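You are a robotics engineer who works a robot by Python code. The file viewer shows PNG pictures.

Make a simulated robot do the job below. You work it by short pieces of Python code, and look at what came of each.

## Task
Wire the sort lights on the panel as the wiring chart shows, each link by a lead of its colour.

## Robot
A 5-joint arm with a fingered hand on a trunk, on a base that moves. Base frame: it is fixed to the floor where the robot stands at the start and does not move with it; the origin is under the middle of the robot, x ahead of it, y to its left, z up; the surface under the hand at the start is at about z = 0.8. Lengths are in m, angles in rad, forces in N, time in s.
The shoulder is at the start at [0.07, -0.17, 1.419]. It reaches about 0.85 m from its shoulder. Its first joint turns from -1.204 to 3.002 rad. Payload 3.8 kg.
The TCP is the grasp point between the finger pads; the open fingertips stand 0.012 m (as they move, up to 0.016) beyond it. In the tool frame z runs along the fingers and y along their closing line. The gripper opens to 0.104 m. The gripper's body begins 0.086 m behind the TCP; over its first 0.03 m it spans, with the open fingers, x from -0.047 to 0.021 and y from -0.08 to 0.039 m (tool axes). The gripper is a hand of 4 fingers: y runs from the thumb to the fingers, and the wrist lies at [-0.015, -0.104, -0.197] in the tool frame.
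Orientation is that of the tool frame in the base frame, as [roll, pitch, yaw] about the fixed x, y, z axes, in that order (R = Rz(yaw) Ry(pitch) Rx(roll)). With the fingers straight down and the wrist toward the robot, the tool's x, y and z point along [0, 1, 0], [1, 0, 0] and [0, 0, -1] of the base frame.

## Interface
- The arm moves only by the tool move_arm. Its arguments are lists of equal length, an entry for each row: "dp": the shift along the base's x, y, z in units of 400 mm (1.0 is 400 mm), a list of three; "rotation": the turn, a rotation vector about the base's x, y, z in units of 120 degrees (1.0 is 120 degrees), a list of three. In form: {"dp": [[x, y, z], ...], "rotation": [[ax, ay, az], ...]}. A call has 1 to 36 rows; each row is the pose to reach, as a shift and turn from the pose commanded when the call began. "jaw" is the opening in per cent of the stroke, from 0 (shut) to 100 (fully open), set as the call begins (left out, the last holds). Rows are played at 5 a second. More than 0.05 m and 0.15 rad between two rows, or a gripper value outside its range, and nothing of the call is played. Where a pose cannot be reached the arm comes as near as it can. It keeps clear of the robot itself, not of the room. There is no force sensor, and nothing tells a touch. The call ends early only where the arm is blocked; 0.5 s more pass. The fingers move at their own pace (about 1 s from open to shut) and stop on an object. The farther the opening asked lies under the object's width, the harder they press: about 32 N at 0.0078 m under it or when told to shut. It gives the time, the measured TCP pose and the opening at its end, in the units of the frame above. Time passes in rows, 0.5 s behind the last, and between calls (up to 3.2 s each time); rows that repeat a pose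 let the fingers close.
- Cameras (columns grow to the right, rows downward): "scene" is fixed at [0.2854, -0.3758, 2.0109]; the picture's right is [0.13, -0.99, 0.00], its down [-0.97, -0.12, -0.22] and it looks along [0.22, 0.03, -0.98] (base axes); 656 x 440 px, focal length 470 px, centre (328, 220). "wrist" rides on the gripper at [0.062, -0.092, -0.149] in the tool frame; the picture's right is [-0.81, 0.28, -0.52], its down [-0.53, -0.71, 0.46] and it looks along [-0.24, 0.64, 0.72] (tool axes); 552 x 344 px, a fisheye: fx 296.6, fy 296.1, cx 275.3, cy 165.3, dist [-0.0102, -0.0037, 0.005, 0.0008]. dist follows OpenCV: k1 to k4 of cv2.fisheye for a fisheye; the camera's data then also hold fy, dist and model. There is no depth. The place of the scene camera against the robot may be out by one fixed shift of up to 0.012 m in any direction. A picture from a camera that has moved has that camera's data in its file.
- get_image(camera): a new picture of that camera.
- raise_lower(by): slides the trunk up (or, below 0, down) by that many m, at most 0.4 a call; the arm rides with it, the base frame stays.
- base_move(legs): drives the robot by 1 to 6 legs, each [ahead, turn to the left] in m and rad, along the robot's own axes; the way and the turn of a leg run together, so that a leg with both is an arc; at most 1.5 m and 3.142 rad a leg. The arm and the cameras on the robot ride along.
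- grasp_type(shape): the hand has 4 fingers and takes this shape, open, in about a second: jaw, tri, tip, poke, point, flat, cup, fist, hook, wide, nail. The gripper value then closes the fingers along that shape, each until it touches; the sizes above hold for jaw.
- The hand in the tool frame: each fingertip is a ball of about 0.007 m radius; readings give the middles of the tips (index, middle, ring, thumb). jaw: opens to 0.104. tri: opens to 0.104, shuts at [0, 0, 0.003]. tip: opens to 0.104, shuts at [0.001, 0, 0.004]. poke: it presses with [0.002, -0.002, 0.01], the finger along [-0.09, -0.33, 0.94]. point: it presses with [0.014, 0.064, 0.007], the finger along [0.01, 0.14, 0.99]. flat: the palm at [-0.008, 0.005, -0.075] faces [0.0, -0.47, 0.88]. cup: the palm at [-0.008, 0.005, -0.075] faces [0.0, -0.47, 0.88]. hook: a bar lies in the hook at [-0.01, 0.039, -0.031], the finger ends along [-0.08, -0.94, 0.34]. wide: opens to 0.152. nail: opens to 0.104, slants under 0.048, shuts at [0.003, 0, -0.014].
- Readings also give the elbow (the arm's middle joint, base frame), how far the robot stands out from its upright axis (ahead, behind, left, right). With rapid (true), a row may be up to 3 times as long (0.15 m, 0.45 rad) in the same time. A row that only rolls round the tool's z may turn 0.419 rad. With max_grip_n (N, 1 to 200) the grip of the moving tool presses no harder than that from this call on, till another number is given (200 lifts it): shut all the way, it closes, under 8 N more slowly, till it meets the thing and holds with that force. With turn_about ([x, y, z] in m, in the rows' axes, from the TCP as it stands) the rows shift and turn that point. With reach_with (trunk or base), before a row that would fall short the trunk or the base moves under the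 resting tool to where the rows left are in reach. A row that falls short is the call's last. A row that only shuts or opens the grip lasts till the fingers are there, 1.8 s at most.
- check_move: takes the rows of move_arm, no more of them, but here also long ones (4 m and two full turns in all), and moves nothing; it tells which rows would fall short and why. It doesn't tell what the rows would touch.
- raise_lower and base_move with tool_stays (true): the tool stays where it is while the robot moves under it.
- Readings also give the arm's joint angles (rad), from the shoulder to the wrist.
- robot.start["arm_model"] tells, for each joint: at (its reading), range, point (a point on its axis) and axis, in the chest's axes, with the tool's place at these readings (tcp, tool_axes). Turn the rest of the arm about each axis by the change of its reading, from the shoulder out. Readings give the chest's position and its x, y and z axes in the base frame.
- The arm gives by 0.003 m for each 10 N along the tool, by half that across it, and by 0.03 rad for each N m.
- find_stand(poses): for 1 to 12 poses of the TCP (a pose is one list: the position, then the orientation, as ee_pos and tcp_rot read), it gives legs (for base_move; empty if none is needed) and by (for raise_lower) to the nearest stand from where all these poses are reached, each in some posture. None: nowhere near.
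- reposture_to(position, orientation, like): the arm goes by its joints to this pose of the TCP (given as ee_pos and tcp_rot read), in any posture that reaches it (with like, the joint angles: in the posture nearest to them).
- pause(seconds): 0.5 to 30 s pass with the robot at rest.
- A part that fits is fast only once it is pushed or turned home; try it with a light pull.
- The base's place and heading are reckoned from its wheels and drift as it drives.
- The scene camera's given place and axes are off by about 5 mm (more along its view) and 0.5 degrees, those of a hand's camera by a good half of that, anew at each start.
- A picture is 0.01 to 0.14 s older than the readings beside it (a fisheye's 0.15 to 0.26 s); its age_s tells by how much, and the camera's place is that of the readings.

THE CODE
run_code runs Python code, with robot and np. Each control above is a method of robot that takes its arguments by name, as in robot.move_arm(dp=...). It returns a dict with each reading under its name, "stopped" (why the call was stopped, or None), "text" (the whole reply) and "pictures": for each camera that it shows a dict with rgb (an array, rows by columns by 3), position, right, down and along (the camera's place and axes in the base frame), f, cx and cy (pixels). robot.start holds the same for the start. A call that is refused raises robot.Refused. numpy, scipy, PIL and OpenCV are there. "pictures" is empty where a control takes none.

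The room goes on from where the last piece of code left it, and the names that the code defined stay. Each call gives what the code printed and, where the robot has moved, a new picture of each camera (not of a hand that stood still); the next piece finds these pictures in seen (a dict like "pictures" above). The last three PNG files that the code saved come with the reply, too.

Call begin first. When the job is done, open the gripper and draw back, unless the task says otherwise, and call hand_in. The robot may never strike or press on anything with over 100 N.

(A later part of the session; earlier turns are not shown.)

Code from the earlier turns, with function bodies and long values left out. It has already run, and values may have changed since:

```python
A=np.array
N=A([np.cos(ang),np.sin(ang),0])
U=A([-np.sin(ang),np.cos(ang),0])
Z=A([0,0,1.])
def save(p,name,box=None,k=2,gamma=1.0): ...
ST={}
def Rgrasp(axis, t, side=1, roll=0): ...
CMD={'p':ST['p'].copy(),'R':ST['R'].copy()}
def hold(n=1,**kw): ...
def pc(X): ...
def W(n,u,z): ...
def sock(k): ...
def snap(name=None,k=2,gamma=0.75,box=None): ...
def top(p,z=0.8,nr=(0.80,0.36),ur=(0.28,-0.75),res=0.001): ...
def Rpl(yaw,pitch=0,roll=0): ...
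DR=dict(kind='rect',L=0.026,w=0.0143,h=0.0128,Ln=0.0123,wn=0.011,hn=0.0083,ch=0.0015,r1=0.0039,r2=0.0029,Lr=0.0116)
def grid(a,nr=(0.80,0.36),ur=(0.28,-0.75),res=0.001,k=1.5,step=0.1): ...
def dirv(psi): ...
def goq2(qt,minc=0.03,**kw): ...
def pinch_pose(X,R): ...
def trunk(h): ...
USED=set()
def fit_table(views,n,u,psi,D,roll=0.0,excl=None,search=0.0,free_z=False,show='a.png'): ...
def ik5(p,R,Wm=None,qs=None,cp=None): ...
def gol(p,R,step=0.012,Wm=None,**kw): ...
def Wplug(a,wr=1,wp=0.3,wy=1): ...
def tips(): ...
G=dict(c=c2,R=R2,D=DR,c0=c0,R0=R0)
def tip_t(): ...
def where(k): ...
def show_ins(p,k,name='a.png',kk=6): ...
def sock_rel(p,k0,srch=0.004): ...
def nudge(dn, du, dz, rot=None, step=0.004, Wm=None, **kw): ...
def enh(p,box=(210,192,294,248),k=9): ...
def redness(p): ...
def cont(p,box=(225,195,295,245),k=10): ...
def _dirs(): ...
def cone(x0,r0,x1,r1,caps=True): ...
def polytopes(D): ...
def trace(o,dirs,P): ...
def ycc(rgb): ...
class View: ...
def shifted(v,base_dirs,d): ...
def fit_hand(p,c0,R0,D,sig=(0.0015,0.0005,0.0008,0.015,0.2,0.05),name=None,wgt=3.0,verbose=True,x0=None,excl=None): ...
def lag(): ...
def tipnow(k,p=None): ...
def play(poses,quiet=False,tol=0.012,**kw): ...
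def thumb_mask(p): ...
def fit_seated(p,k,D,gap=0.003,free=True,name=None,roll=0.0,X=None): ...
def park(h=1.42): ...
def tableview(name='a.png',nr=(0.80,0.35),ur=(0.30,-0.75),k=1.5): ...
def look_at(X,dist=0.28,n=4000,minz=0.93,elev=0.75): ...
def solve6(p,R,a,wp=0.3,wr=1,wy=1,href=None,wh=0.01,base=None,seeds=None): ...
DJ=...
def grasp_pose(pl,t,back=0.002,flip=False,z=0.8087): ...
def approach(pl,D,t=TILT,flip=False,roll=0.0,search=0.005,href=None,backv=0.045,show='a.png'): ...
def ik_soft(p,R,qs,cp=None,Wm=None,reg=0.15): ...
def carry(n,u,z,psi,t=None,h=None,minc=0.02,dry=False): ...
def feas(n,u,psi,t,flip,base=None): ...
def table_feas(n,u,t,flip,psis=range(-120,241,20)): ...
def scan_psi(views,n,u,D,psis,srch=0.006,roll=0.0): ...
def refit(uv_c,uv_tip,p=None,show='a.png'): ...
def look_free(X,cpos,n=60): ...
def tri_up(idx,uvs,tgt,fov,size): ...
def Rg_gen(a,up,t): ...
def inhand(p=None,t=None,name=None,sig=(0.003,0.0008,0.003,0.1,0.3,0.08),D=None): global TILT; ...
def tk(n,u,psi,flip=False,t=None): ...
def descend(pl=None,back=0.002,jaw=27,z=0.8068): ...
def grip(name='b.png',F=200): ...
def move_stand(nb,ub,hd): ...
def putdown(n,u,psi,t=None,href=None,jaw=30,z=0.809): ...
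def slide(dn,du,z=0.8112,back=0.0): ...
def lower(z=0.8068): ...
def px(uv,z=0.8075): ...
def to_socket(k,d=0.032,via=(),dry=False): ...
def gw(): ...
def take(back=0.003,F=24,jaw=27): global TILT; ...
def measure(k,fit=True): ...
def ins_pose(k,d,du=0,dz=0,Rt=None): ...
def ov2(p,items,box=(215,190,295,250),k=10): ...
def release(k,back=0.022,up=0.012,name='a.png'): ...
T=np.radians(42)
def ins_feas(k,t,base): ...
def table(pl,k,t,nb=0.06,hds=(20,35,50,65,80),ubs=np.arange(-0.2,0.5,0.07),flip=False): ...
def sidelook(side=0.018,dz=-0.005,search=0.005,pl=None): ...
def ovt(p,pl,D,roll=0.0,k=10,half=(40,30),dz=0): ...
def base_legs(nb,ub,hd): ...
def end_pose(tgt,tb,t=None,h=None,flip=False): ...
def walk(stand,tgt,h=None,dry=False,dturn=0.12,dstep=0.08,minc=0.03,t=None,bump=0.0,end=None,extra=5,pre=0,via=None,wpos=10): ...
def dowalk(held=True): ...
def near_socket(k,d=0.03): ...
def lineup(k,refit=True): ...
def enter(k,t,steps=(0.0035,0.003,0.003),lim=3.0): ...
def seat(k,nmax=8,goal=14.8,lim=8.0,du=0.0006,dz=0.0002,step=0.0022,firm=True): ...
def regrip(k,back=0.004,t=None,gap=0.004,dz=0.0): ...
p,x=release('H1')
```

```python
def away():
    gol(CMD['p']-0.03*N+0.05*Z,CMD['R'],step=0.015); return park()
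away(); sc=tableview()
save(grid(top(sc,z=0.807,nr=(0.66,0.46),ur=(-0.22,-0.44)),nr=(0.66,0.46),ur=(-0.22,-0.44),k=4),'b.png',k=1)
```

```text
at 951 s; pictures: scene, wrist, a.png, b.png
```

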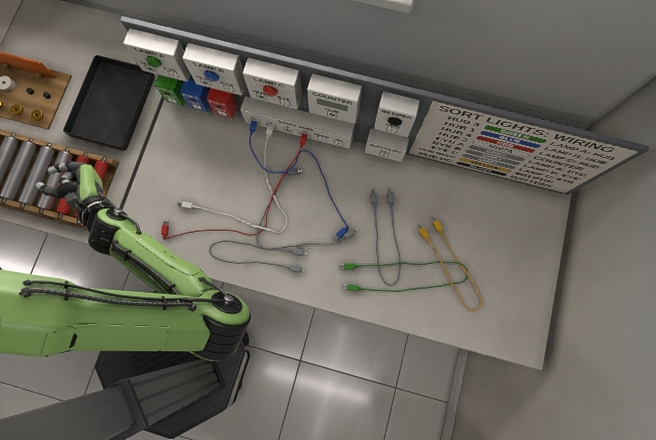

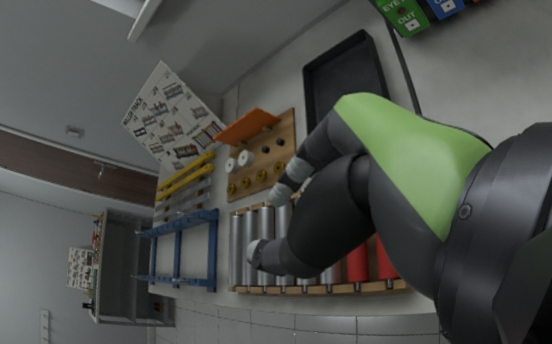

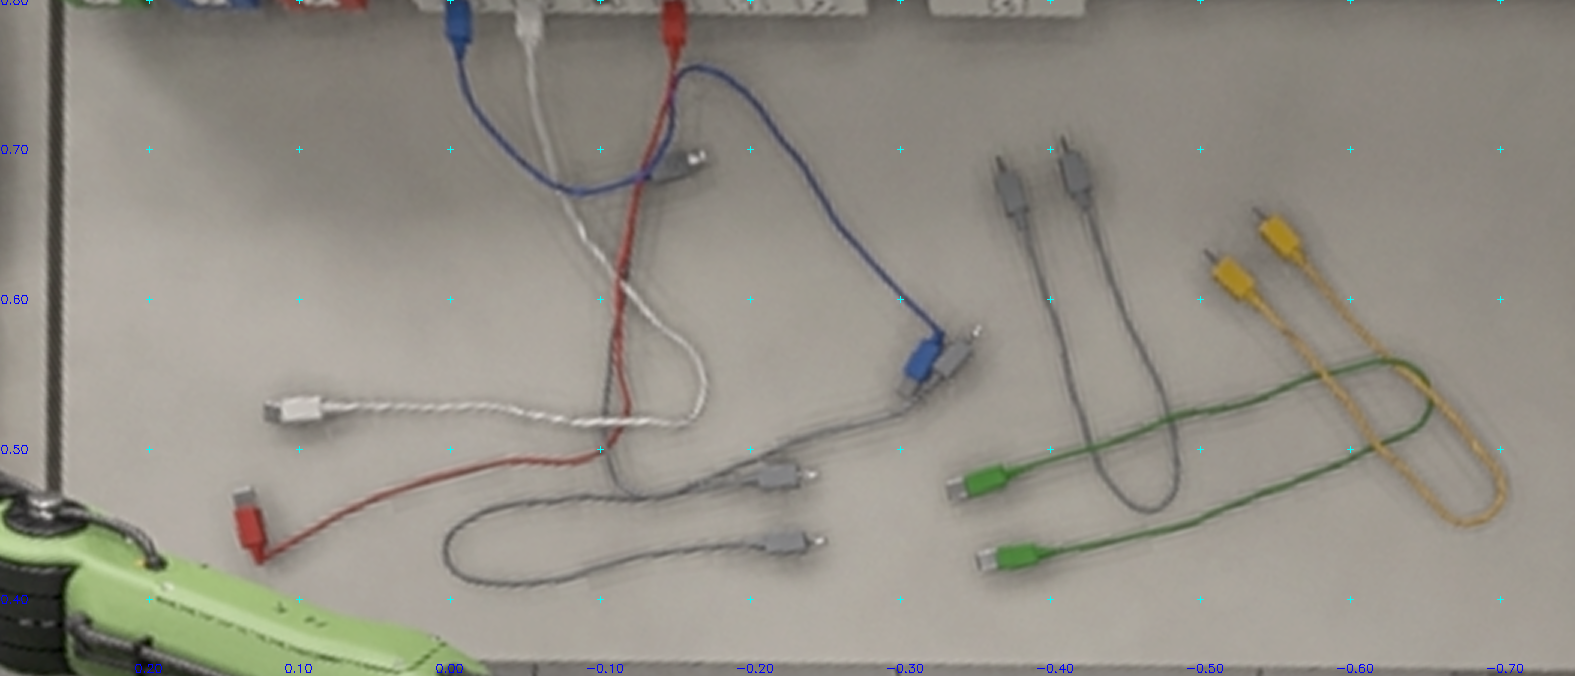

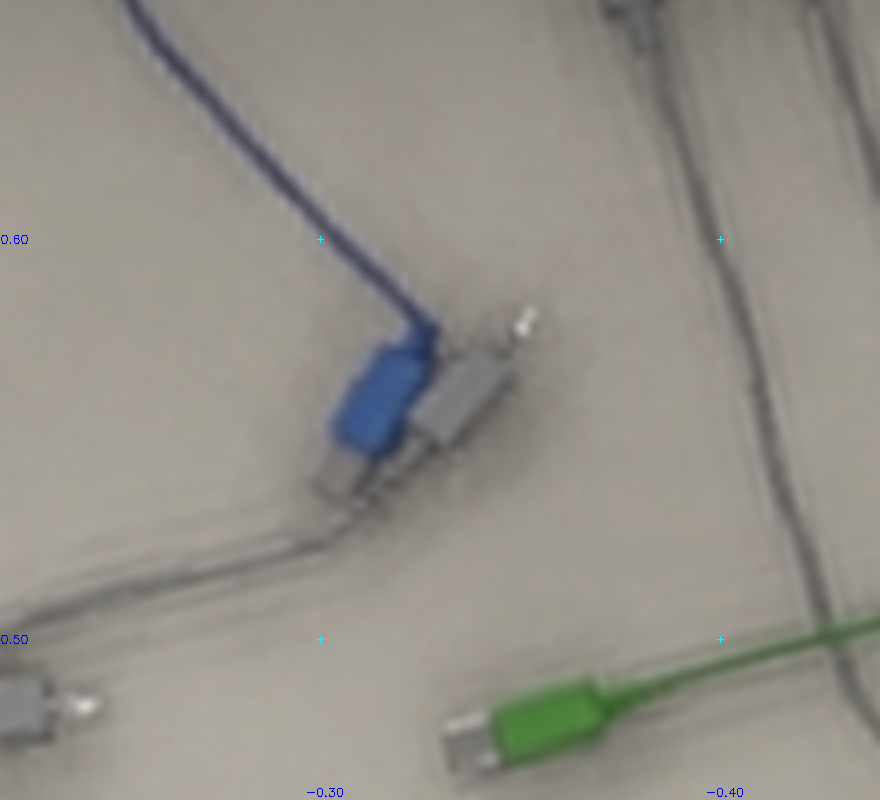

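```python
table((0.559,-0.315,148),None,T,nb=0.03,hds=(60,75),ubs=(-0.45,-0.35,-0.25,-0.15))
table(None,'LBh',T,hds=(15,25,35,45,55),ubs=(0.2,0.3,0.4,0.5,0.6))
```

```text
60 -0.45 h 1.19 q [-0.8, 1.51, 1.58, 0.53, 2.02] e [0, 0, 0] | -
60 -0.35 h 1.24 q [-0.9, 1.35, 1.37, 0.76, 1.84] e [0, 0, 0] | -
60 -0.25 h 1.26 q [-0.96, 1.25, 1.12, 1.02, 1.72] e [0, 0, 0] | -
60 -0.15 h 1.24 q [-1.0, 1.19, 0.82, 1.34, 1.65] e [0, 0, 0] | -
75 -0.45 h 1.29 q [-0.84, 1.15, 1.25, 0.7, 1.84] e [0, 0, 0] | -
75 -0.35 h 1.31 q [-0.89, 1.04, 1.02, 0.95, 1.72] e [0, 0, 0] | -
75 -0.25 h 1.30 q [-0.93, 0.97, 0.74, 1.25, 1.64] e [0, 0, 0] | -
75 -0.15 h 1.24 q [-0.95, 0.94, 0.37, 1.63, 1.61] e [0, 0, 0] | -
15 0.2 - | h 1.19 q [0.7, 0.32, 1.84, -1.89, 1.77] e [21, 2, 18]
15 0.3 - | h 1.18 q [0.67, 0.52, 1.84, -1.87, 1.77] e [12, 0, 11]
15 0.4 - | h 1.17 q [0.63, 0.71, 1.77, -1.8, 1.79] e [4, 0, 4]
15 0.5 - | h 1.31 q [0.33, 0.81, 1.5, -1.35, 2.01] e [0, 0, 0]
15 0.6 - | h 1.41 q [0.34, 0.81, 0.98, -0.84, 2.0] e [0, 0, 0]
25 0.2 - | h 1.21 q [0.57, 0.56, 1.92, -1.96, 1.95] e [15, 2, 12]
25 0.3 - | h 1.18 q [0.51, 0.78, 1.91, -1.96, 1.98] e [5, 0, 4]
25 0.4 - | h 1.33 q [0.11, 0.9, 1.68, -1.52, 2.29] e [0, 0, 0]
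25 0.5 - | h 1.43 q [0.0, 0.91, 1.29, -1.06, 2.38] e [0, 0, 0]
25 0.6 - | h 1.48 q [0.17, 0.89, 0.72, -0.59, 2.24] e [0, 0, 0]
35 0.2 - | h 1.25 q [0.31, 0.79, 1.95, -1.96, 2.24] e [7, 1, 6]
35 0.3 - | h 1.34 q [-0.0, 0.93, 1.79, -1.7, 2.48] e [0, 0, 0]
35 0.4 - | h 1.44 q [-0.2, 0.96, 1.46, -1.25, 2.65] e [0, 0, 0]
35 0.5 - | h 1.48 q [-0.26, 0.99, 1.13, -0.9, 2.7] e [-1, -1, 0]
35 0.6 - | h 1.48 q [-0.17, 1.01, 0.72, -0.53, 2.64] e [-2, -2, 0]
45 0.2 - | h 1.34 q [-0.03, 0.93, 1.84, -1.87, 2.61] e [0, 0, 0]
45 0.3 - | h 1.46 q [-0.29, 0.94, 1.54, -1.42, 2.82] e [0, 0, 0]
45 0.4 - | h 1.48 q [-0.46, 1.02, 1.35, -1.17, 2.95] e [-4, -1, 0]
45 0.5 - | h 1.48 q [-0.53, 1.06, 1.1, -0.96, 2.95] e [-10, 0, 0]
45 0.6 - | h 1.48 q [-0.48, 1.05, 0.63, -0.42, 2.95] e [-5, -2, 2]
55 0.2 - | h 1.47 q [-0.3, 0.9, 1.55, -1.55, 2.93] e [0, 0, 0]
55 0.3 - | h 1.48 q [-0.45, 0.97, 1.42, -1.47, 2.95] e [-11, 1, -1]
55 0.4 - | h 1.48 q [-0.56, 1.01, 1.23, -1.34, 2.95] e [-19, 3, -3]
55 0.5 - | h 1.48 q [-0.61, 1.02, 0.95, -1.09, 2.95] e [-23, 5, -3]
55 0.6 - | h 1.48 q [-0.38, 0.97, 0.08, -0.01, 2.95] e [-3, -2, 4]
at 951 s; pictures: none, as the robot has not moved
```

```python
def approach(pl,D,t=None,flip=False,roll=0.0,search=0.005,href=None,backv=0.03,side=0.012,up=0.04,show='a.png',jaw=27):
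    t=T if t is None else t; pg,Rg,a=grasp_pose(pl,t,flip=flip); s_=solve6(pg,Rg,a,href=href)
    if s_ is None: print('no arm solution'); return None
    _,h,q,er=s_; print('h',round(h,3),np.round(q,2),'err deg',np.round(er,1))
    if abs(er[0])>4 or abs(er[2])>5 or er[1]>12 or er[1]<-4: print('too askew'); return None
    cp=ST['cp'].copy(); cp[2]=h; qA=ik5(pg-backv*a+up*Z-side*Rg[:,1],Rg,qs=q,cp=cp)
    hh=min(max(h+0.09,ST['cp'][2]),1.485)
    if ST['cp'][2]<hh-0.005 and not trunk(hh): return None
    if not goq2(qA,minc=0.04,jaw=jaw): return None
    if not trunk(h): return None
    hold(1); p=snap(); pl=fit_table([p],*pl,D,roll=roll,search=search,show=None)
    if show: save(ovt(p,pl,D,roll,k=6,half=(50,40)),show,k=1)
    G.update(D=D,pl=pl,t=t,flip=flip,roll=roll); return pl
ok=move_stand(0.03,-0.25,72)
if ok: pl=approach((0.559,-0.315,148),DR,backv=0.02,side=0.025); print(pl)
```

```text
loc ['LAh', 'LAe', 'LBh', 'LBe', 'LCh', 'LCe', 'CNT', 'EA', 'EB', 'EC'] shift mm [-2.6  4.5 -0.4] yaw deg 0.04 rms 0.09 sig [0.5 0.5 0.4 1.5]
loc ['LAh', 'LAe', 'LBh', 'LBe', 'LCh', 'LCe', 'CNT', 'EA', 'EB', 'EC'] shift mm [-0.1  0.  -0.5] yaw deg -0.01 rms 0.09 sig [0.5 0.5 0.4 1.5]
stand [ 0.031 -0.255  1.419] 71.9
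h 1.296 [-0.94  1.03  0.85  1.17  1.66] err deg [-0.  0. -0.]
plug [ 0.551  -0.3097  0.8074] 140.8 cost 0.19
(np.float64(0.5509764668616919), np.float64(-0.3096770793584039), np.float64(140.83306816006316))
at 972 s; pictures: scene, wrist, a.png
```

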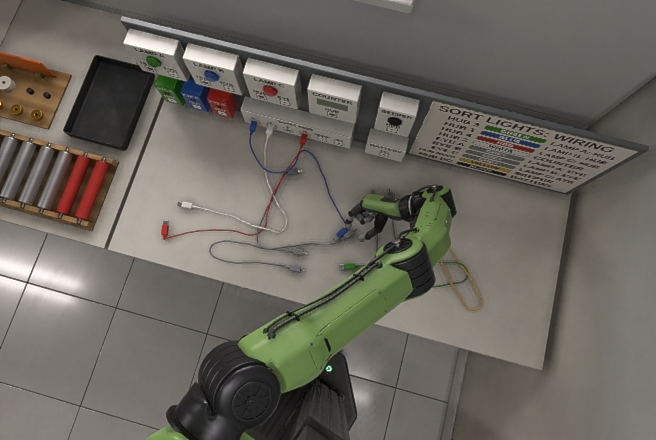

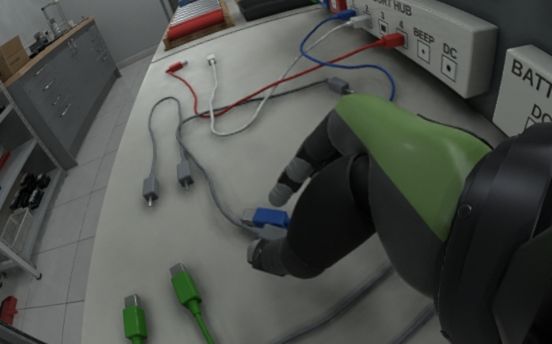

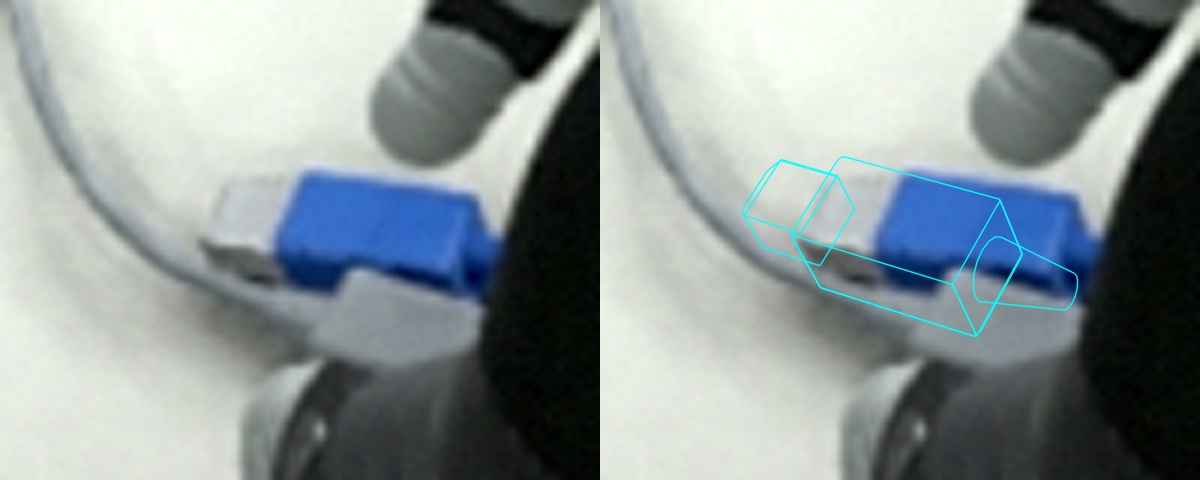

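```python
a=dirv(np.radians(148)); gol(CMD['p']-0.045*a+0.01*Z,CMD['R'],Wm=np.eye(3)); hold(1); p=snap()
nr,ur=(0.61,0.50),(-0.27,-0.39)
save(grid(top(p,z=0.814,nr=nr,ur=ur),nr=nr,ur=ur,k=7),'b.png',k=1)
plb=fit_table([p],0.560,-0.3165,150,DR,show=None); plg=fit_table([p],0.561,-0.336,-42,DJ,show=None)
save(np.vstack([ovt(p,plb,DR,k=6,half=(50,35)),ovt(p,plg,DJ,k=6,half=(50,35))]),'a.png',k=1)
```

```text
plug [ 0.5604 -0.3134  0.8074] 149.4 cost 0.6
plug [ 0.5623 -0.3329  0.8072] -40.9 cost 0.38
at 974 s; pictures: scene, wrist, b.png, a.png
```

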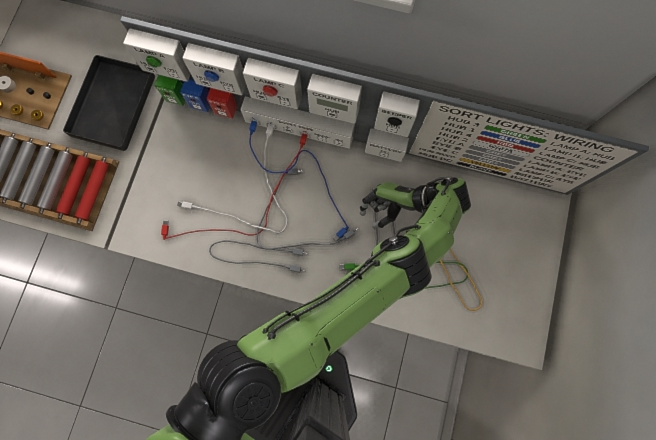

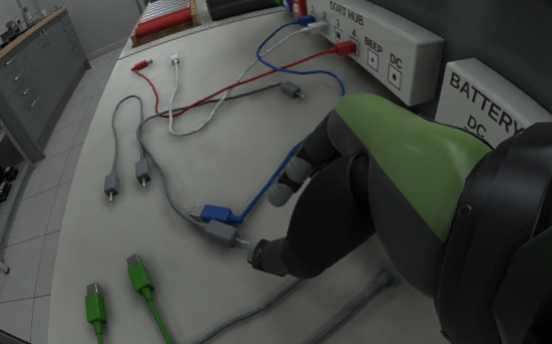

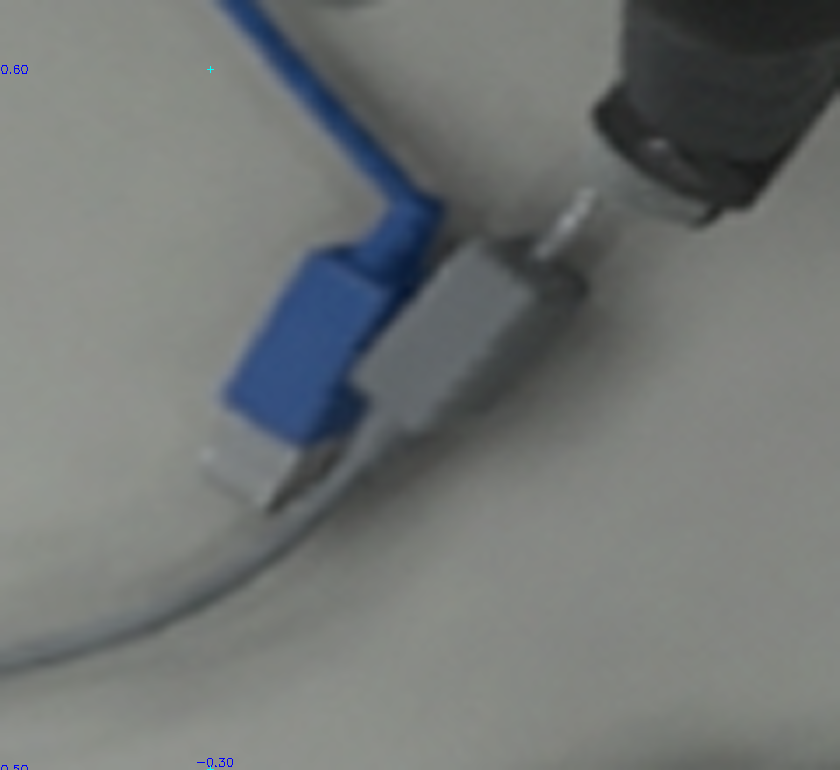

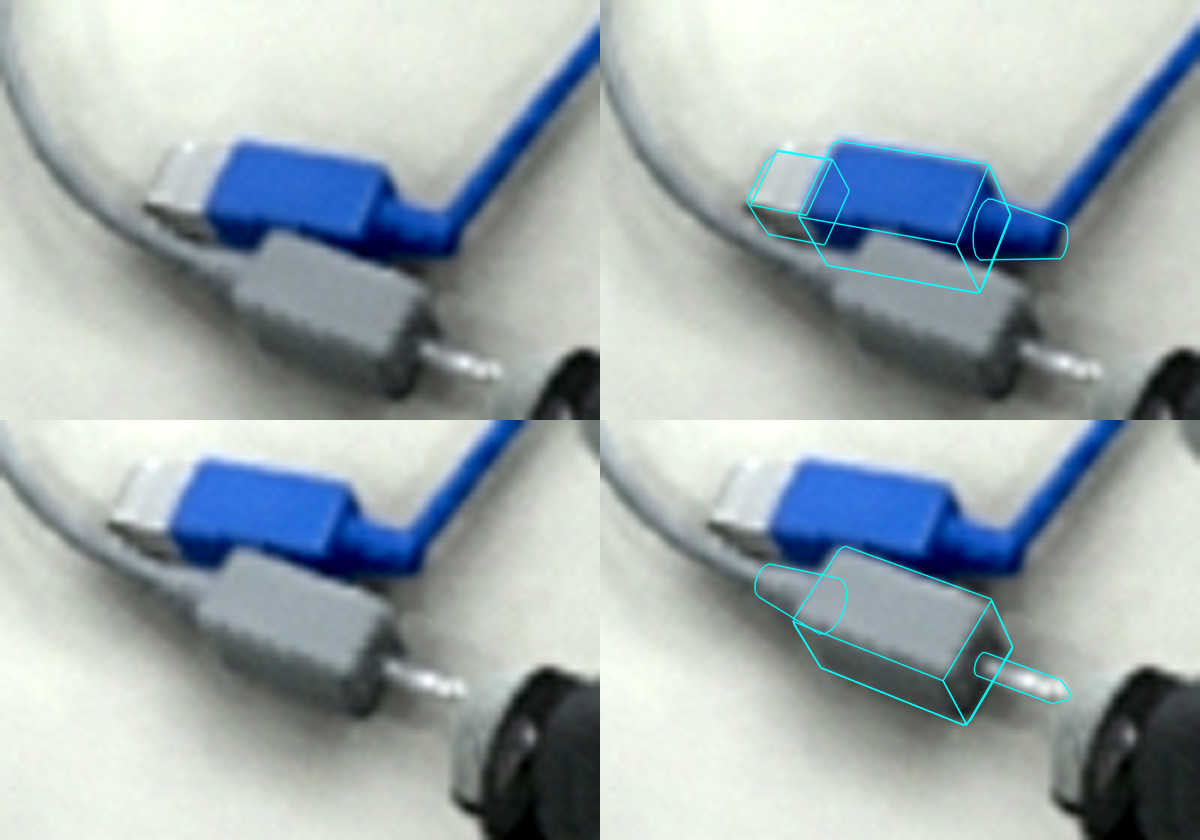

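```python
hold(4,jaw=55); Rg=Rgrasp(dirv(np.radians(149)),T); ft=A(ST['r']['fingertips']); print(ft)
def thumb_at(n,u,z): return W(n,u,z)-Rg@ft[3]
Wm=Wplug(dirv(np.radians(149)),1,0.6,0.7)
gol(thumb_at(0.563,-0.3320,0.85),Rg,Wm=Wm); gol(thumb_at(0.563,-0.3320,0.829),Rg,Wm=Wm); hold(1); p0=snap(); print(np.round(pc(tips()),4))
gol(thumb_at(0.563,-0.3320,0.8205),Rg,step=0.003,Wm=Wm); hold(1); p1=snap(); print(np.round(pc(tips()),4),lag())
gol(thumb_at(0.554,-0.367,0.8205),Rg,step=0.005,Wm=Wm); hold(1); p2=snap(); print(np.round(pc(tips()),4),lag())
gol(thumb_at(0.554,-0.367,0.86),Rg,Wm=Wm); gol(thumb_at(0.60,-0.39,0.865),Rg,Wm=Wm,jaw=27); hold(2); p3=snap()
save(np.hstack([enh(q,box=(190,180,320,300),k=3) for q in (p0,p1,p2,p3)]),'a.png',k=1)
```

```text
[[-0.0005  0.0347  0.0041]
 [-0.0087 -0.0036 -0.0472]
 [-0.0243 -0.0065 -0.0561]
 [-0.0001 -0.036   0.0027]]
[[ 0.5979 -0.2706  0.8292]
 [ 0.6135 -0.3243  0.8615]
 [ 0.6271 -0.3357  0.8575]
 [ 0.5624 -0.3317  0.8308]]
[[ 0.5986 -0.2713  0.8216]
 [ 0.6128 -0.3247  0.8549]
 [ 0.6263 -0.3364  0.8513]
 [ 0.5604 -0.3307  0.8253]] [-0.6 -0.   2.7]
STOP? None err [0.0121 0.0342 0.0028] [0.003  0.0218 0.0062] ["out of reach, approached as far as the arm can: row 1 (row 1: the arm can't take that pose from this posture; short by 0.004 m and 0.017 rad)"]
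[[ 0.5978 -0.2709  0.8209]
 [ 0.6122 -0.3242  0.8544]
 [ 0.6256 -0.3359  0.8508]
 [ 0.559  -0.3314  0.8241]] [-0.3 -0.  -0.6]
at 985 s; pictures: scene, wrist, a.png
```

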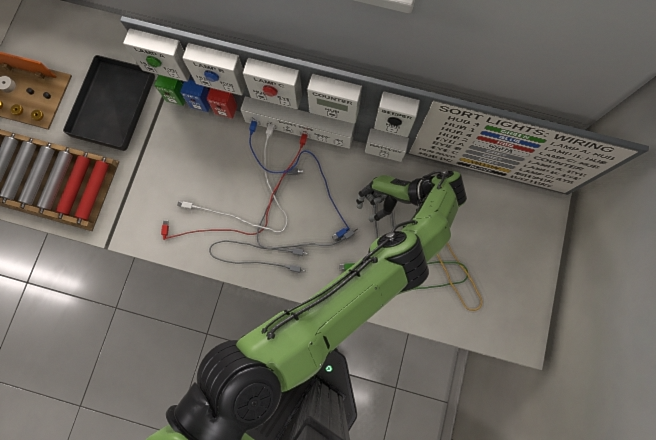

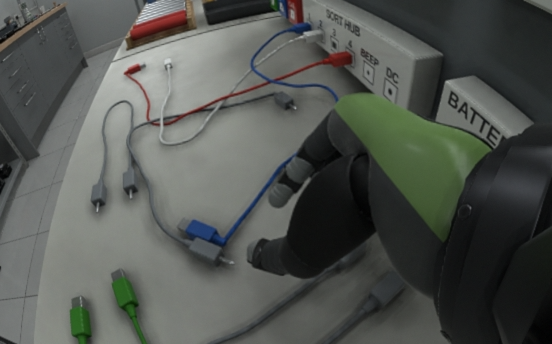

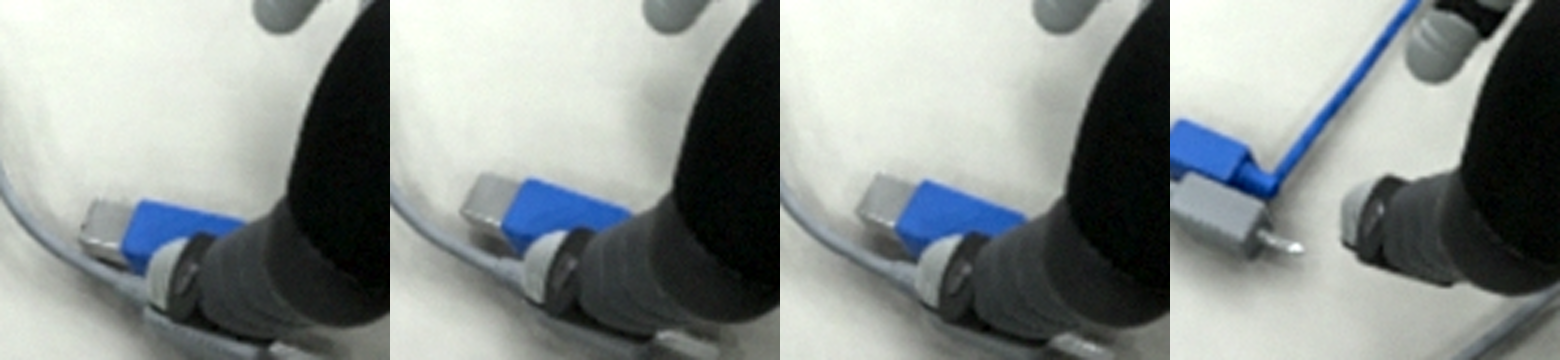

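```python
p=snap(); plb=fit_table([p],0.5604,-0.311,143,DR,show=None,search=0.003); plg=fit_table([p],0.562,-0.332,-44,DJ,show=None,search=0.003)
im=np.vstack([ovt(p,plb,DR,k=5,half=(50,35)),ovt(p,plg,DJ,k=5,half=(50,35))]); save(im,'b.png',k=1)
```

```text
plug [ 0.5608 -0.3143  0.8074] 140.3 cost 0.58
plug [ 0.5625 -0.3341  0.8072] -41.3 cost 0.41
at 985 s; pictures: b.png
```

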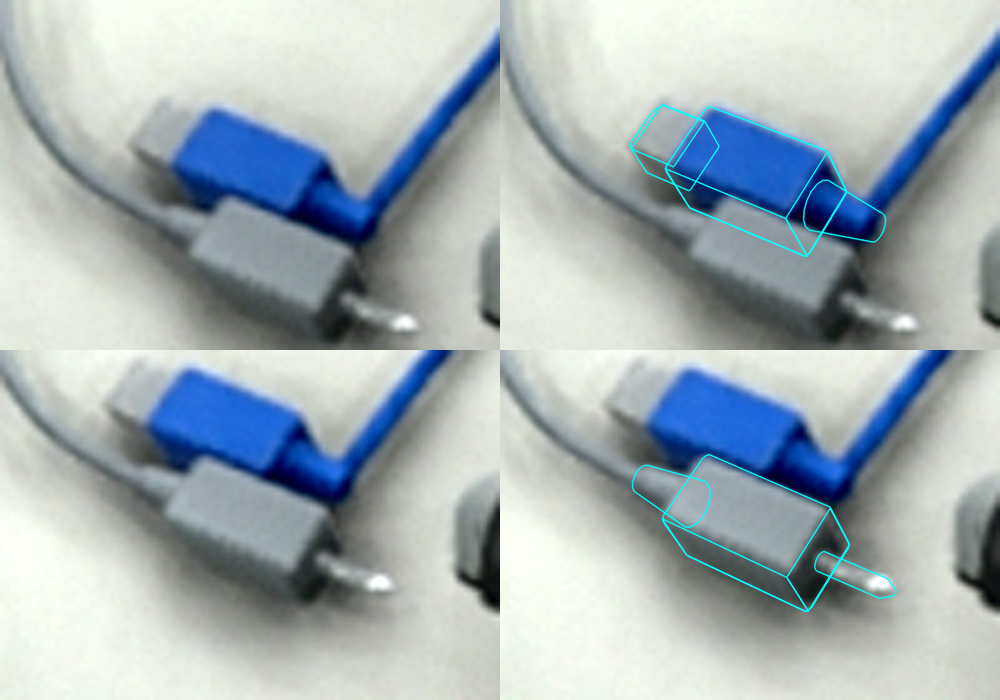

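```python
def golr(p,R,step=0.012,Wm=None,**kw):
    for i in range(3):
        ST['why']=None
        if gol(p,R,step,Wm,**kw): return True
        if ST['why']!='short': return False
    return False
hold(4,jaw=55); Rg=Rgrasp(dirv(np.radians(145)),T); ft=A(ST['r']['fingertips'])
golr(thumb_at(0.5635,-0.3345,0.85),Rg,Wm=Wm); golr(thumb_at(0.5635,-0.3345,0.829),Rg,Wm=Wm); hold(1); p0=snap(); print(np.round(pc(tips())[3],4))
golr(thumb_at(0.5635,-0.3345,0.8225),Rg,step=0.003,Wm=Wm); p1=snap(); print(np.round(pc(tips())[3],4),lag())
golr(thumb_at(0.556,-0.370,0.8225),Rg,step=0.005,Wm=Wm); p2=snap(); print(np.round(pc(tips())[3],4),lag())
golr(thumb_at(0.556,-0.370,0.86),Rg,Wm=Wm); golr(thumb_at(0.60,-0.41,0.865),Rg,Wm=Wm,jaw=27); hold(2); p3=snap()
save(np.hstack([enh(q,box=(170,180,300,300),k=3) for q in (p0,p1,p2,p3)]),'a.png',k=1)
```

```text
[ 0.5644 -0.3343  0.8255]
[ 0.5621 -0.3338  0.8249] [ 0.2 -0.2 -0.4]
[ 0.5547 -0.3691  0.8186] [-0.8  1.1 -3.1]
at 996 s; pictures: scene, wrist, a.png
```

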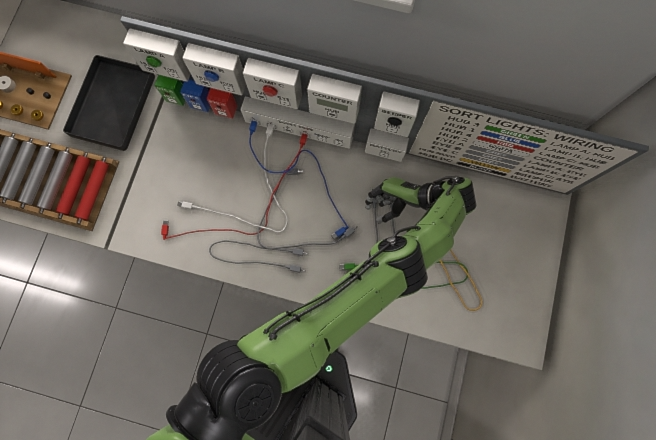

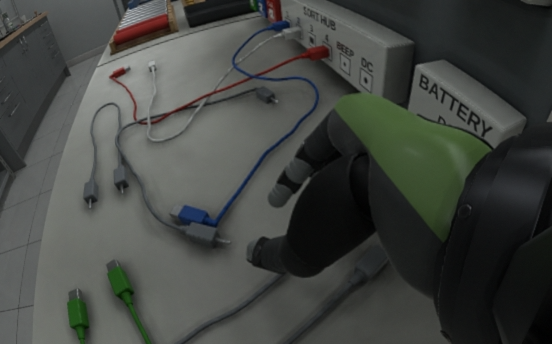

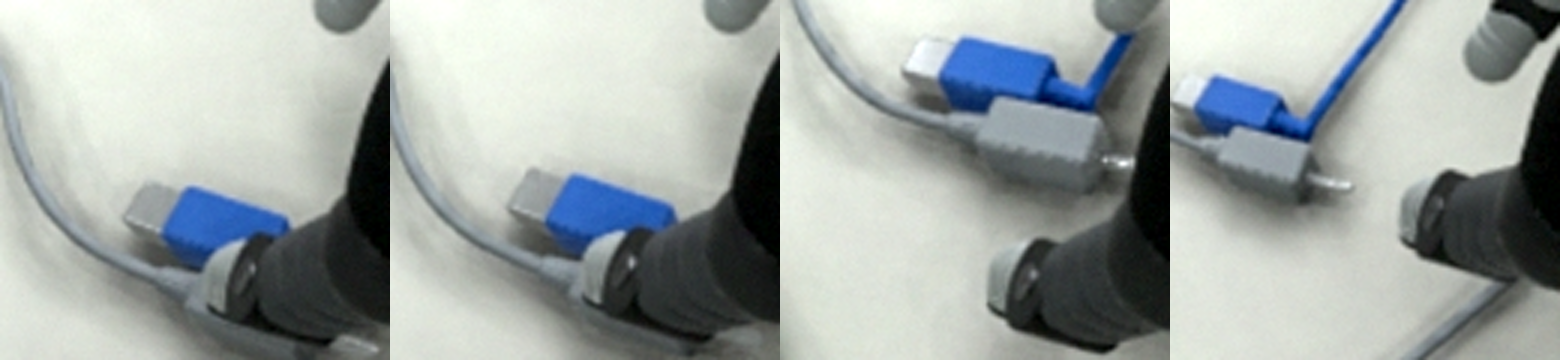

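```python
p=snap(); plg=fit_table([p],0.5625,-0.3341,-41,DJ,show=None,search=0.002); plb=fit_table([p],0.5608,-0.3143,141,DR,show=None)
ag=dirv(np.radians(plg[2])); Xp=W(plg[0],plg[1],0.8068)+ag*(DJ['L']/2+0.0105)
Rg=Rgrasp(-ag,T); pg,_=pinch_pose(Xp,Rg); Wm=Wplug(-ag,1,0.6,0.7)
golr(pg+0.03*Z,Rg,Wm=Wm,jaw=13); hold(2); golr(pg+0.008*Z,Rg,step=0.007,Wm=Wm); p0=snap(); golr(pg,Rg,step=0.003,Wm=Wm); p1=snap(); print(np.round(pc(tips())[[0,3]],4),lag())
hold(3,jaw=0,max_grip_n=7); p2=snap(); print(gw())
save(np.hstack([enh(q,box=(190,170,310,280),k=4) for q in (p0,p1,p2)]),'a.png',k=1)
```

```text
plug [ 0.5686 -0.3327  0.8072] -38.7 cost 0.41
plug [ 0.5635 -0.31    0.8074] 142.5 cost 0.66
[[ 0.5953 -0.3349  0.8084]
 [ 0.5779 -0.3573  0.8104]] [0.4 0.7 1.7]
-0.0051
at 1002 s; pictures: scene, wrist, a.png
```

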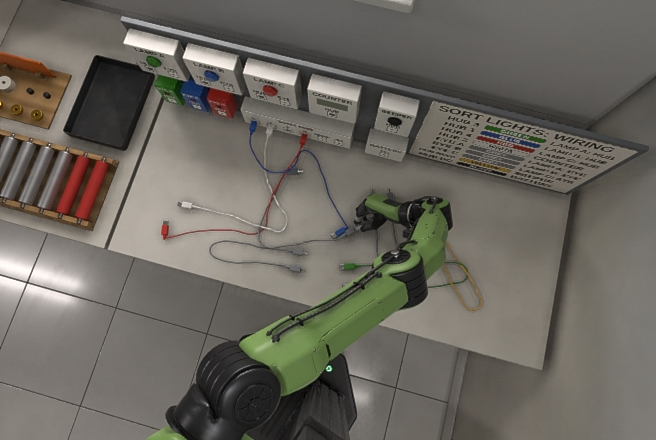

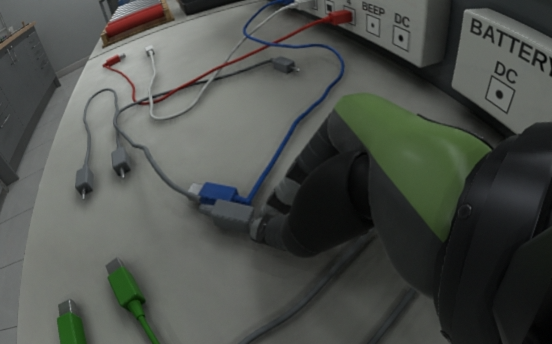

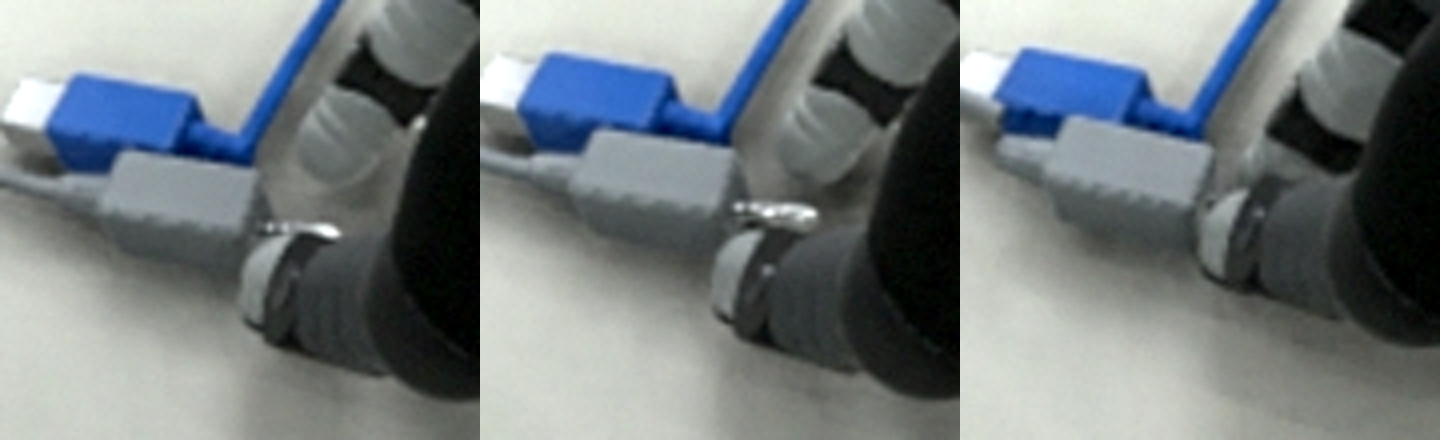

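```python
hold(3,jaw=20); golr(CMD['p']+0.03*Z+0.025*ag,Rg,Wm=Wm,jaw=27); hold(2); p=snap()
nr,ur=(0.61,0.49),(-0.25,-0.38)
save(grid(top(p,z=0.812,nr=nr,ur=ur),nr=nr,ur=ur,k=6),'b.png',k=1); save(enh(p,box=(140,160,280,270),k=6),'a.png',k=1)
```

```text
at 1006 s; pictures: scene, wrist, b.png, a.png
```

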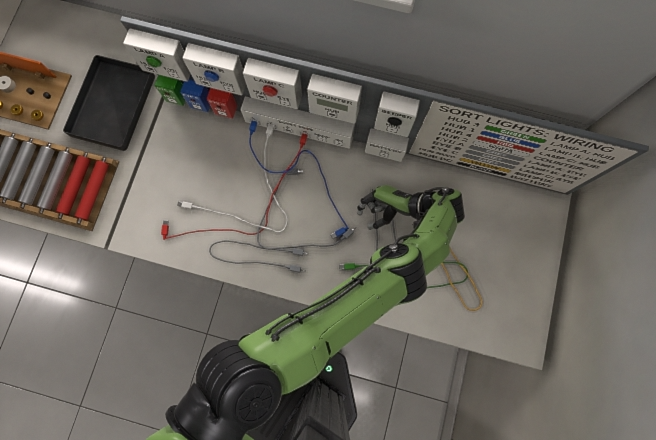

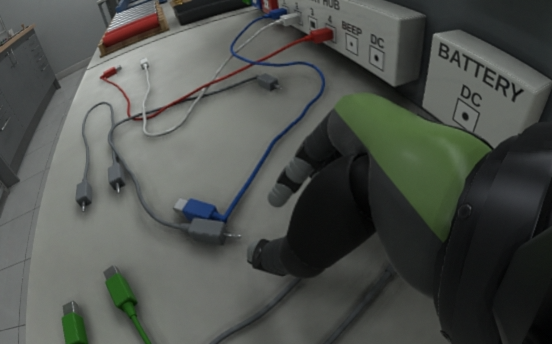

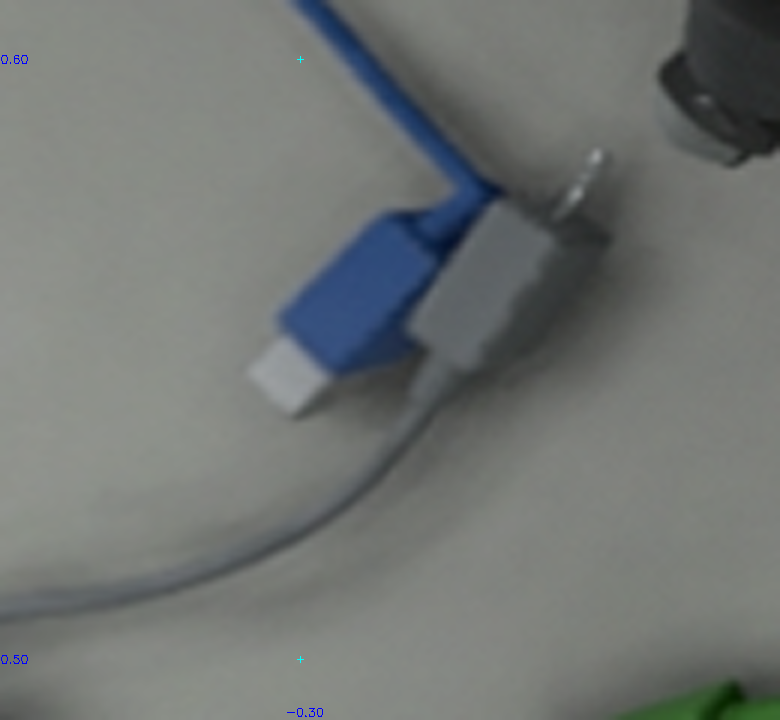

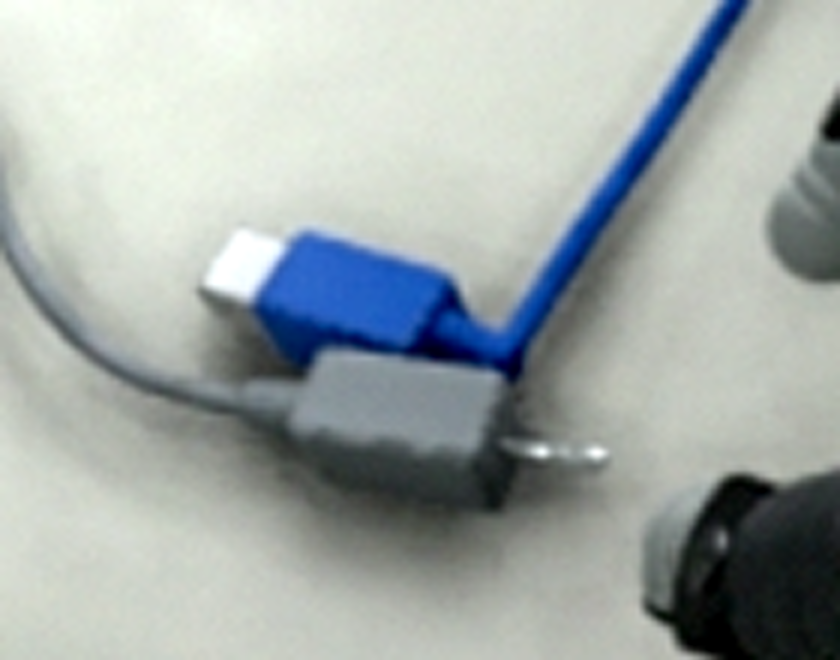

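```python
plg=fit_table([p],0.5640,-0.3335,-32,DJ,show=None,search=0.002); save(ovt(p,plg,DJ,k=5,half=(50,35)),'b.png',k=1)
ag=dirv(np.radians(plg[2])); Xp=W(plg[0],plg[1],0.8072)+ag*(DJ['L']/2+0.0095); sd=-np.cross(Z,ag)
Rg=Rgrasp(-ag,T); pg,_=pinch_pose(Xp,Rg); Wm=Wplug(-ag,1,0.6,0.7); pg=pg+0.002*sd
golr(pg+0.03*Z,Rg,Wm=Wm,jaw=11); hold(2); golr(pg+0.008*Z,Rg,step=0.007,Wm=Wm); golr(pg,Rg,step=0.003,Wm=Wm); hold(2,jaw=5); p0=snap(); print(np.round(pc(tips())[[0,3]],4),lag(),gw())
golr(pg+0.018*sd,Rg,step=0.004,Wm=Wm); p1=snap(); golr(pg+0.036*sd,Rg,step=0.004,Wm=Wm); hold(1); p2=snap()
hold(2,jaw=14); golr(CMD['p']+0.03*Z+0.01*ag,Rg,Wm=Wm); golr(CMD['p']+0.01*Z+0.02*ag,Rg,Wm=Wm,jaw=27); hold(2); p=snap()
save(np.hstack([enh(q,box=(170,150,310,280),k=3) for q in (p0,p1,p2)]),'a.png',k=1)
```

```text
plug [ 0.5635 -0.3316  0.8072] -36.5 cost 0.37
[[ 0.584  -0.3418  0.8089]
 [ 0.5745 -0.352   0.8102]] [0.  0.5 0.1] -0.0011
at 1019 s; pictures: scene, wrist, b.png, a.png
```

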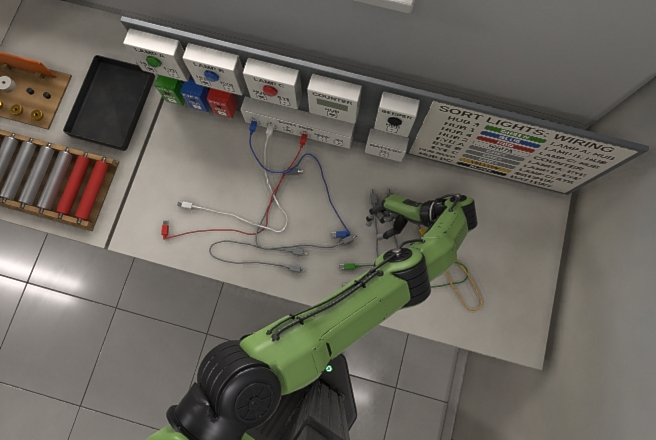

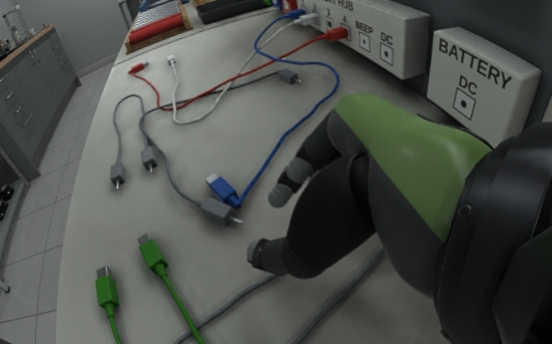

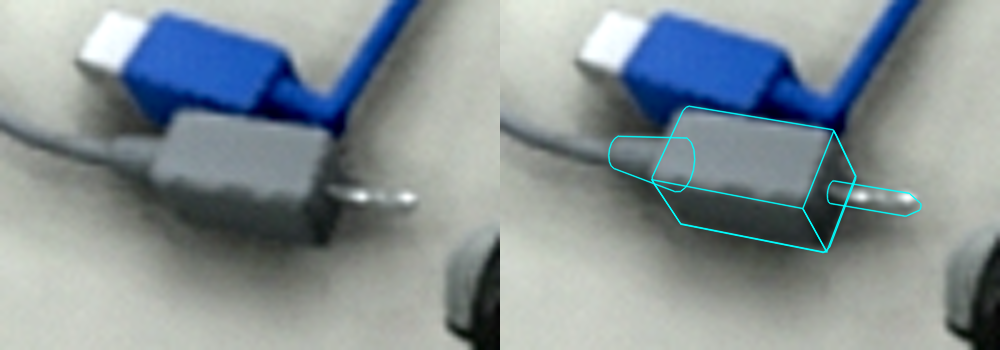

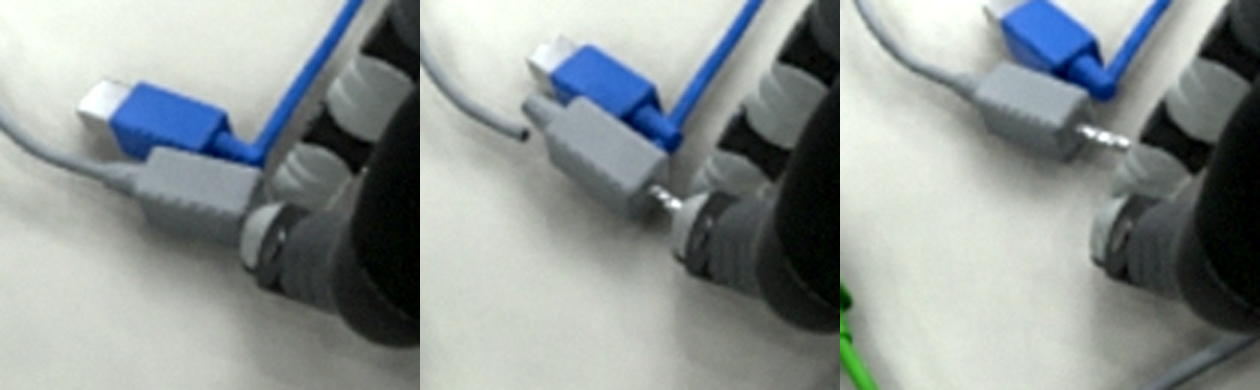

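```python
nr,ur=(0.62,0.49),(-0.25,-0.39)
save(grid(top(p,z=0.812,nr=nr,ur=ur),nr=nr,ur=ur,k=6,step=0.02),'b.png',k=1)
```

```text
at 1019 s; pictures: b.png
```

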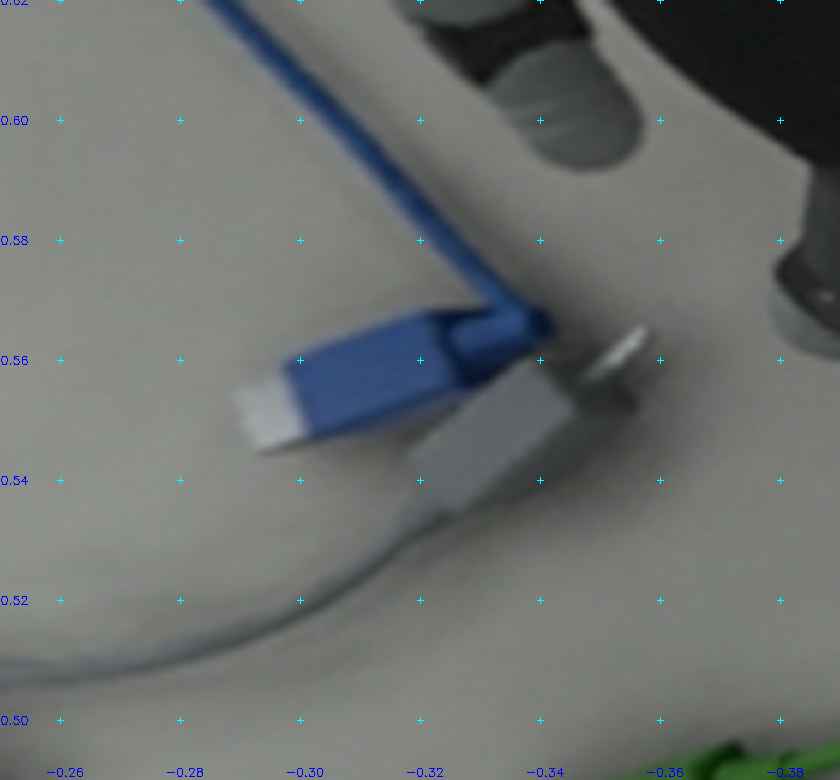

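```python
plb=fit_table([p],0.5575,-0.3135,111,DR,show=None,search=0.002); save(ovt(p,plb,DR,k=5,half=(50,35)),'b.png',k=1)
pg,Rg,a=grasp_pose(plb,T,back=-0.008); s_=solve6(pg,Rg,a,href=ST['cp'][2]); print(s_)
```

```text
plug [ 0.5588 -0.3119  0.8074] 110.4 cost 0.5
(np.float64(1.1099090187480356), np.float64(1.44490478919139), array([-0.4417,  0.61  ,  0.327 ,  1.0004,  1.6808]), array([ 0.    , -0.002 ,  0.0002]))
at 1019 s; pictures: b.png
```

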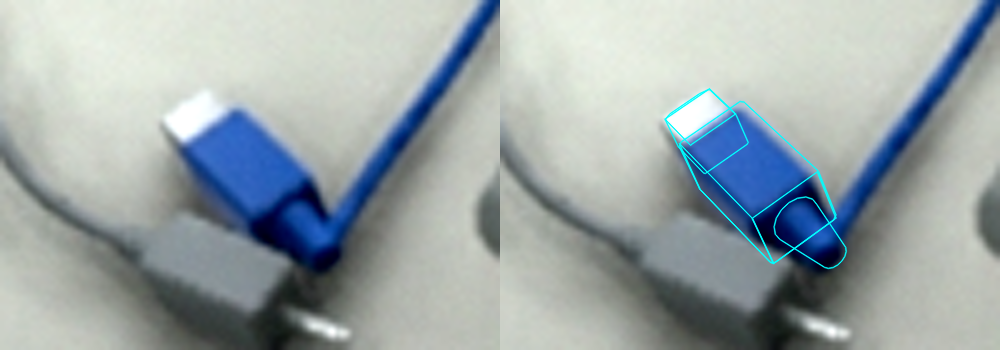

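```python
golr(CMD['p']+0.03*Z,CMD['R'],Wm=np.eye(3))
pl=approach(plb,DR,search=0.0,backv=0.015,side=0.015,href=1.44); print(pl)
if pl is not None and np.hypot(pl[0]-plb[0],pl[1]-plb[1])<0.005:
    if descend(back=-0.008,jaw=22,z=0.8085):
        p0=snap(); hold(3,jaw=0,max_grip_n=8); p1=snap(); print(gw()); save(np.hstack([enh(q,box=(200,175,310,280),k=5) for q in (p0,p1)]),'b.png',k=1)
```

```text
h 1.439 [-0.45  0.62  0.3   1.03  1.69] err deg [-0.  0. -0.]
plug [ 0.5593 -0.3127  0.8074] 112.8 cost 0.08
(np.float64(0.5593456038897723), np.float64(-0.31268654230815696), np.float64(112.76817846318144))
down: off mm [-1.2  1.   0.5] deg [-0.2  0.5 -0.4] tips z [0.8092 0.8101]
0.0093
at 1032 s; pictures: scene, wrist, a.png, b.png
```

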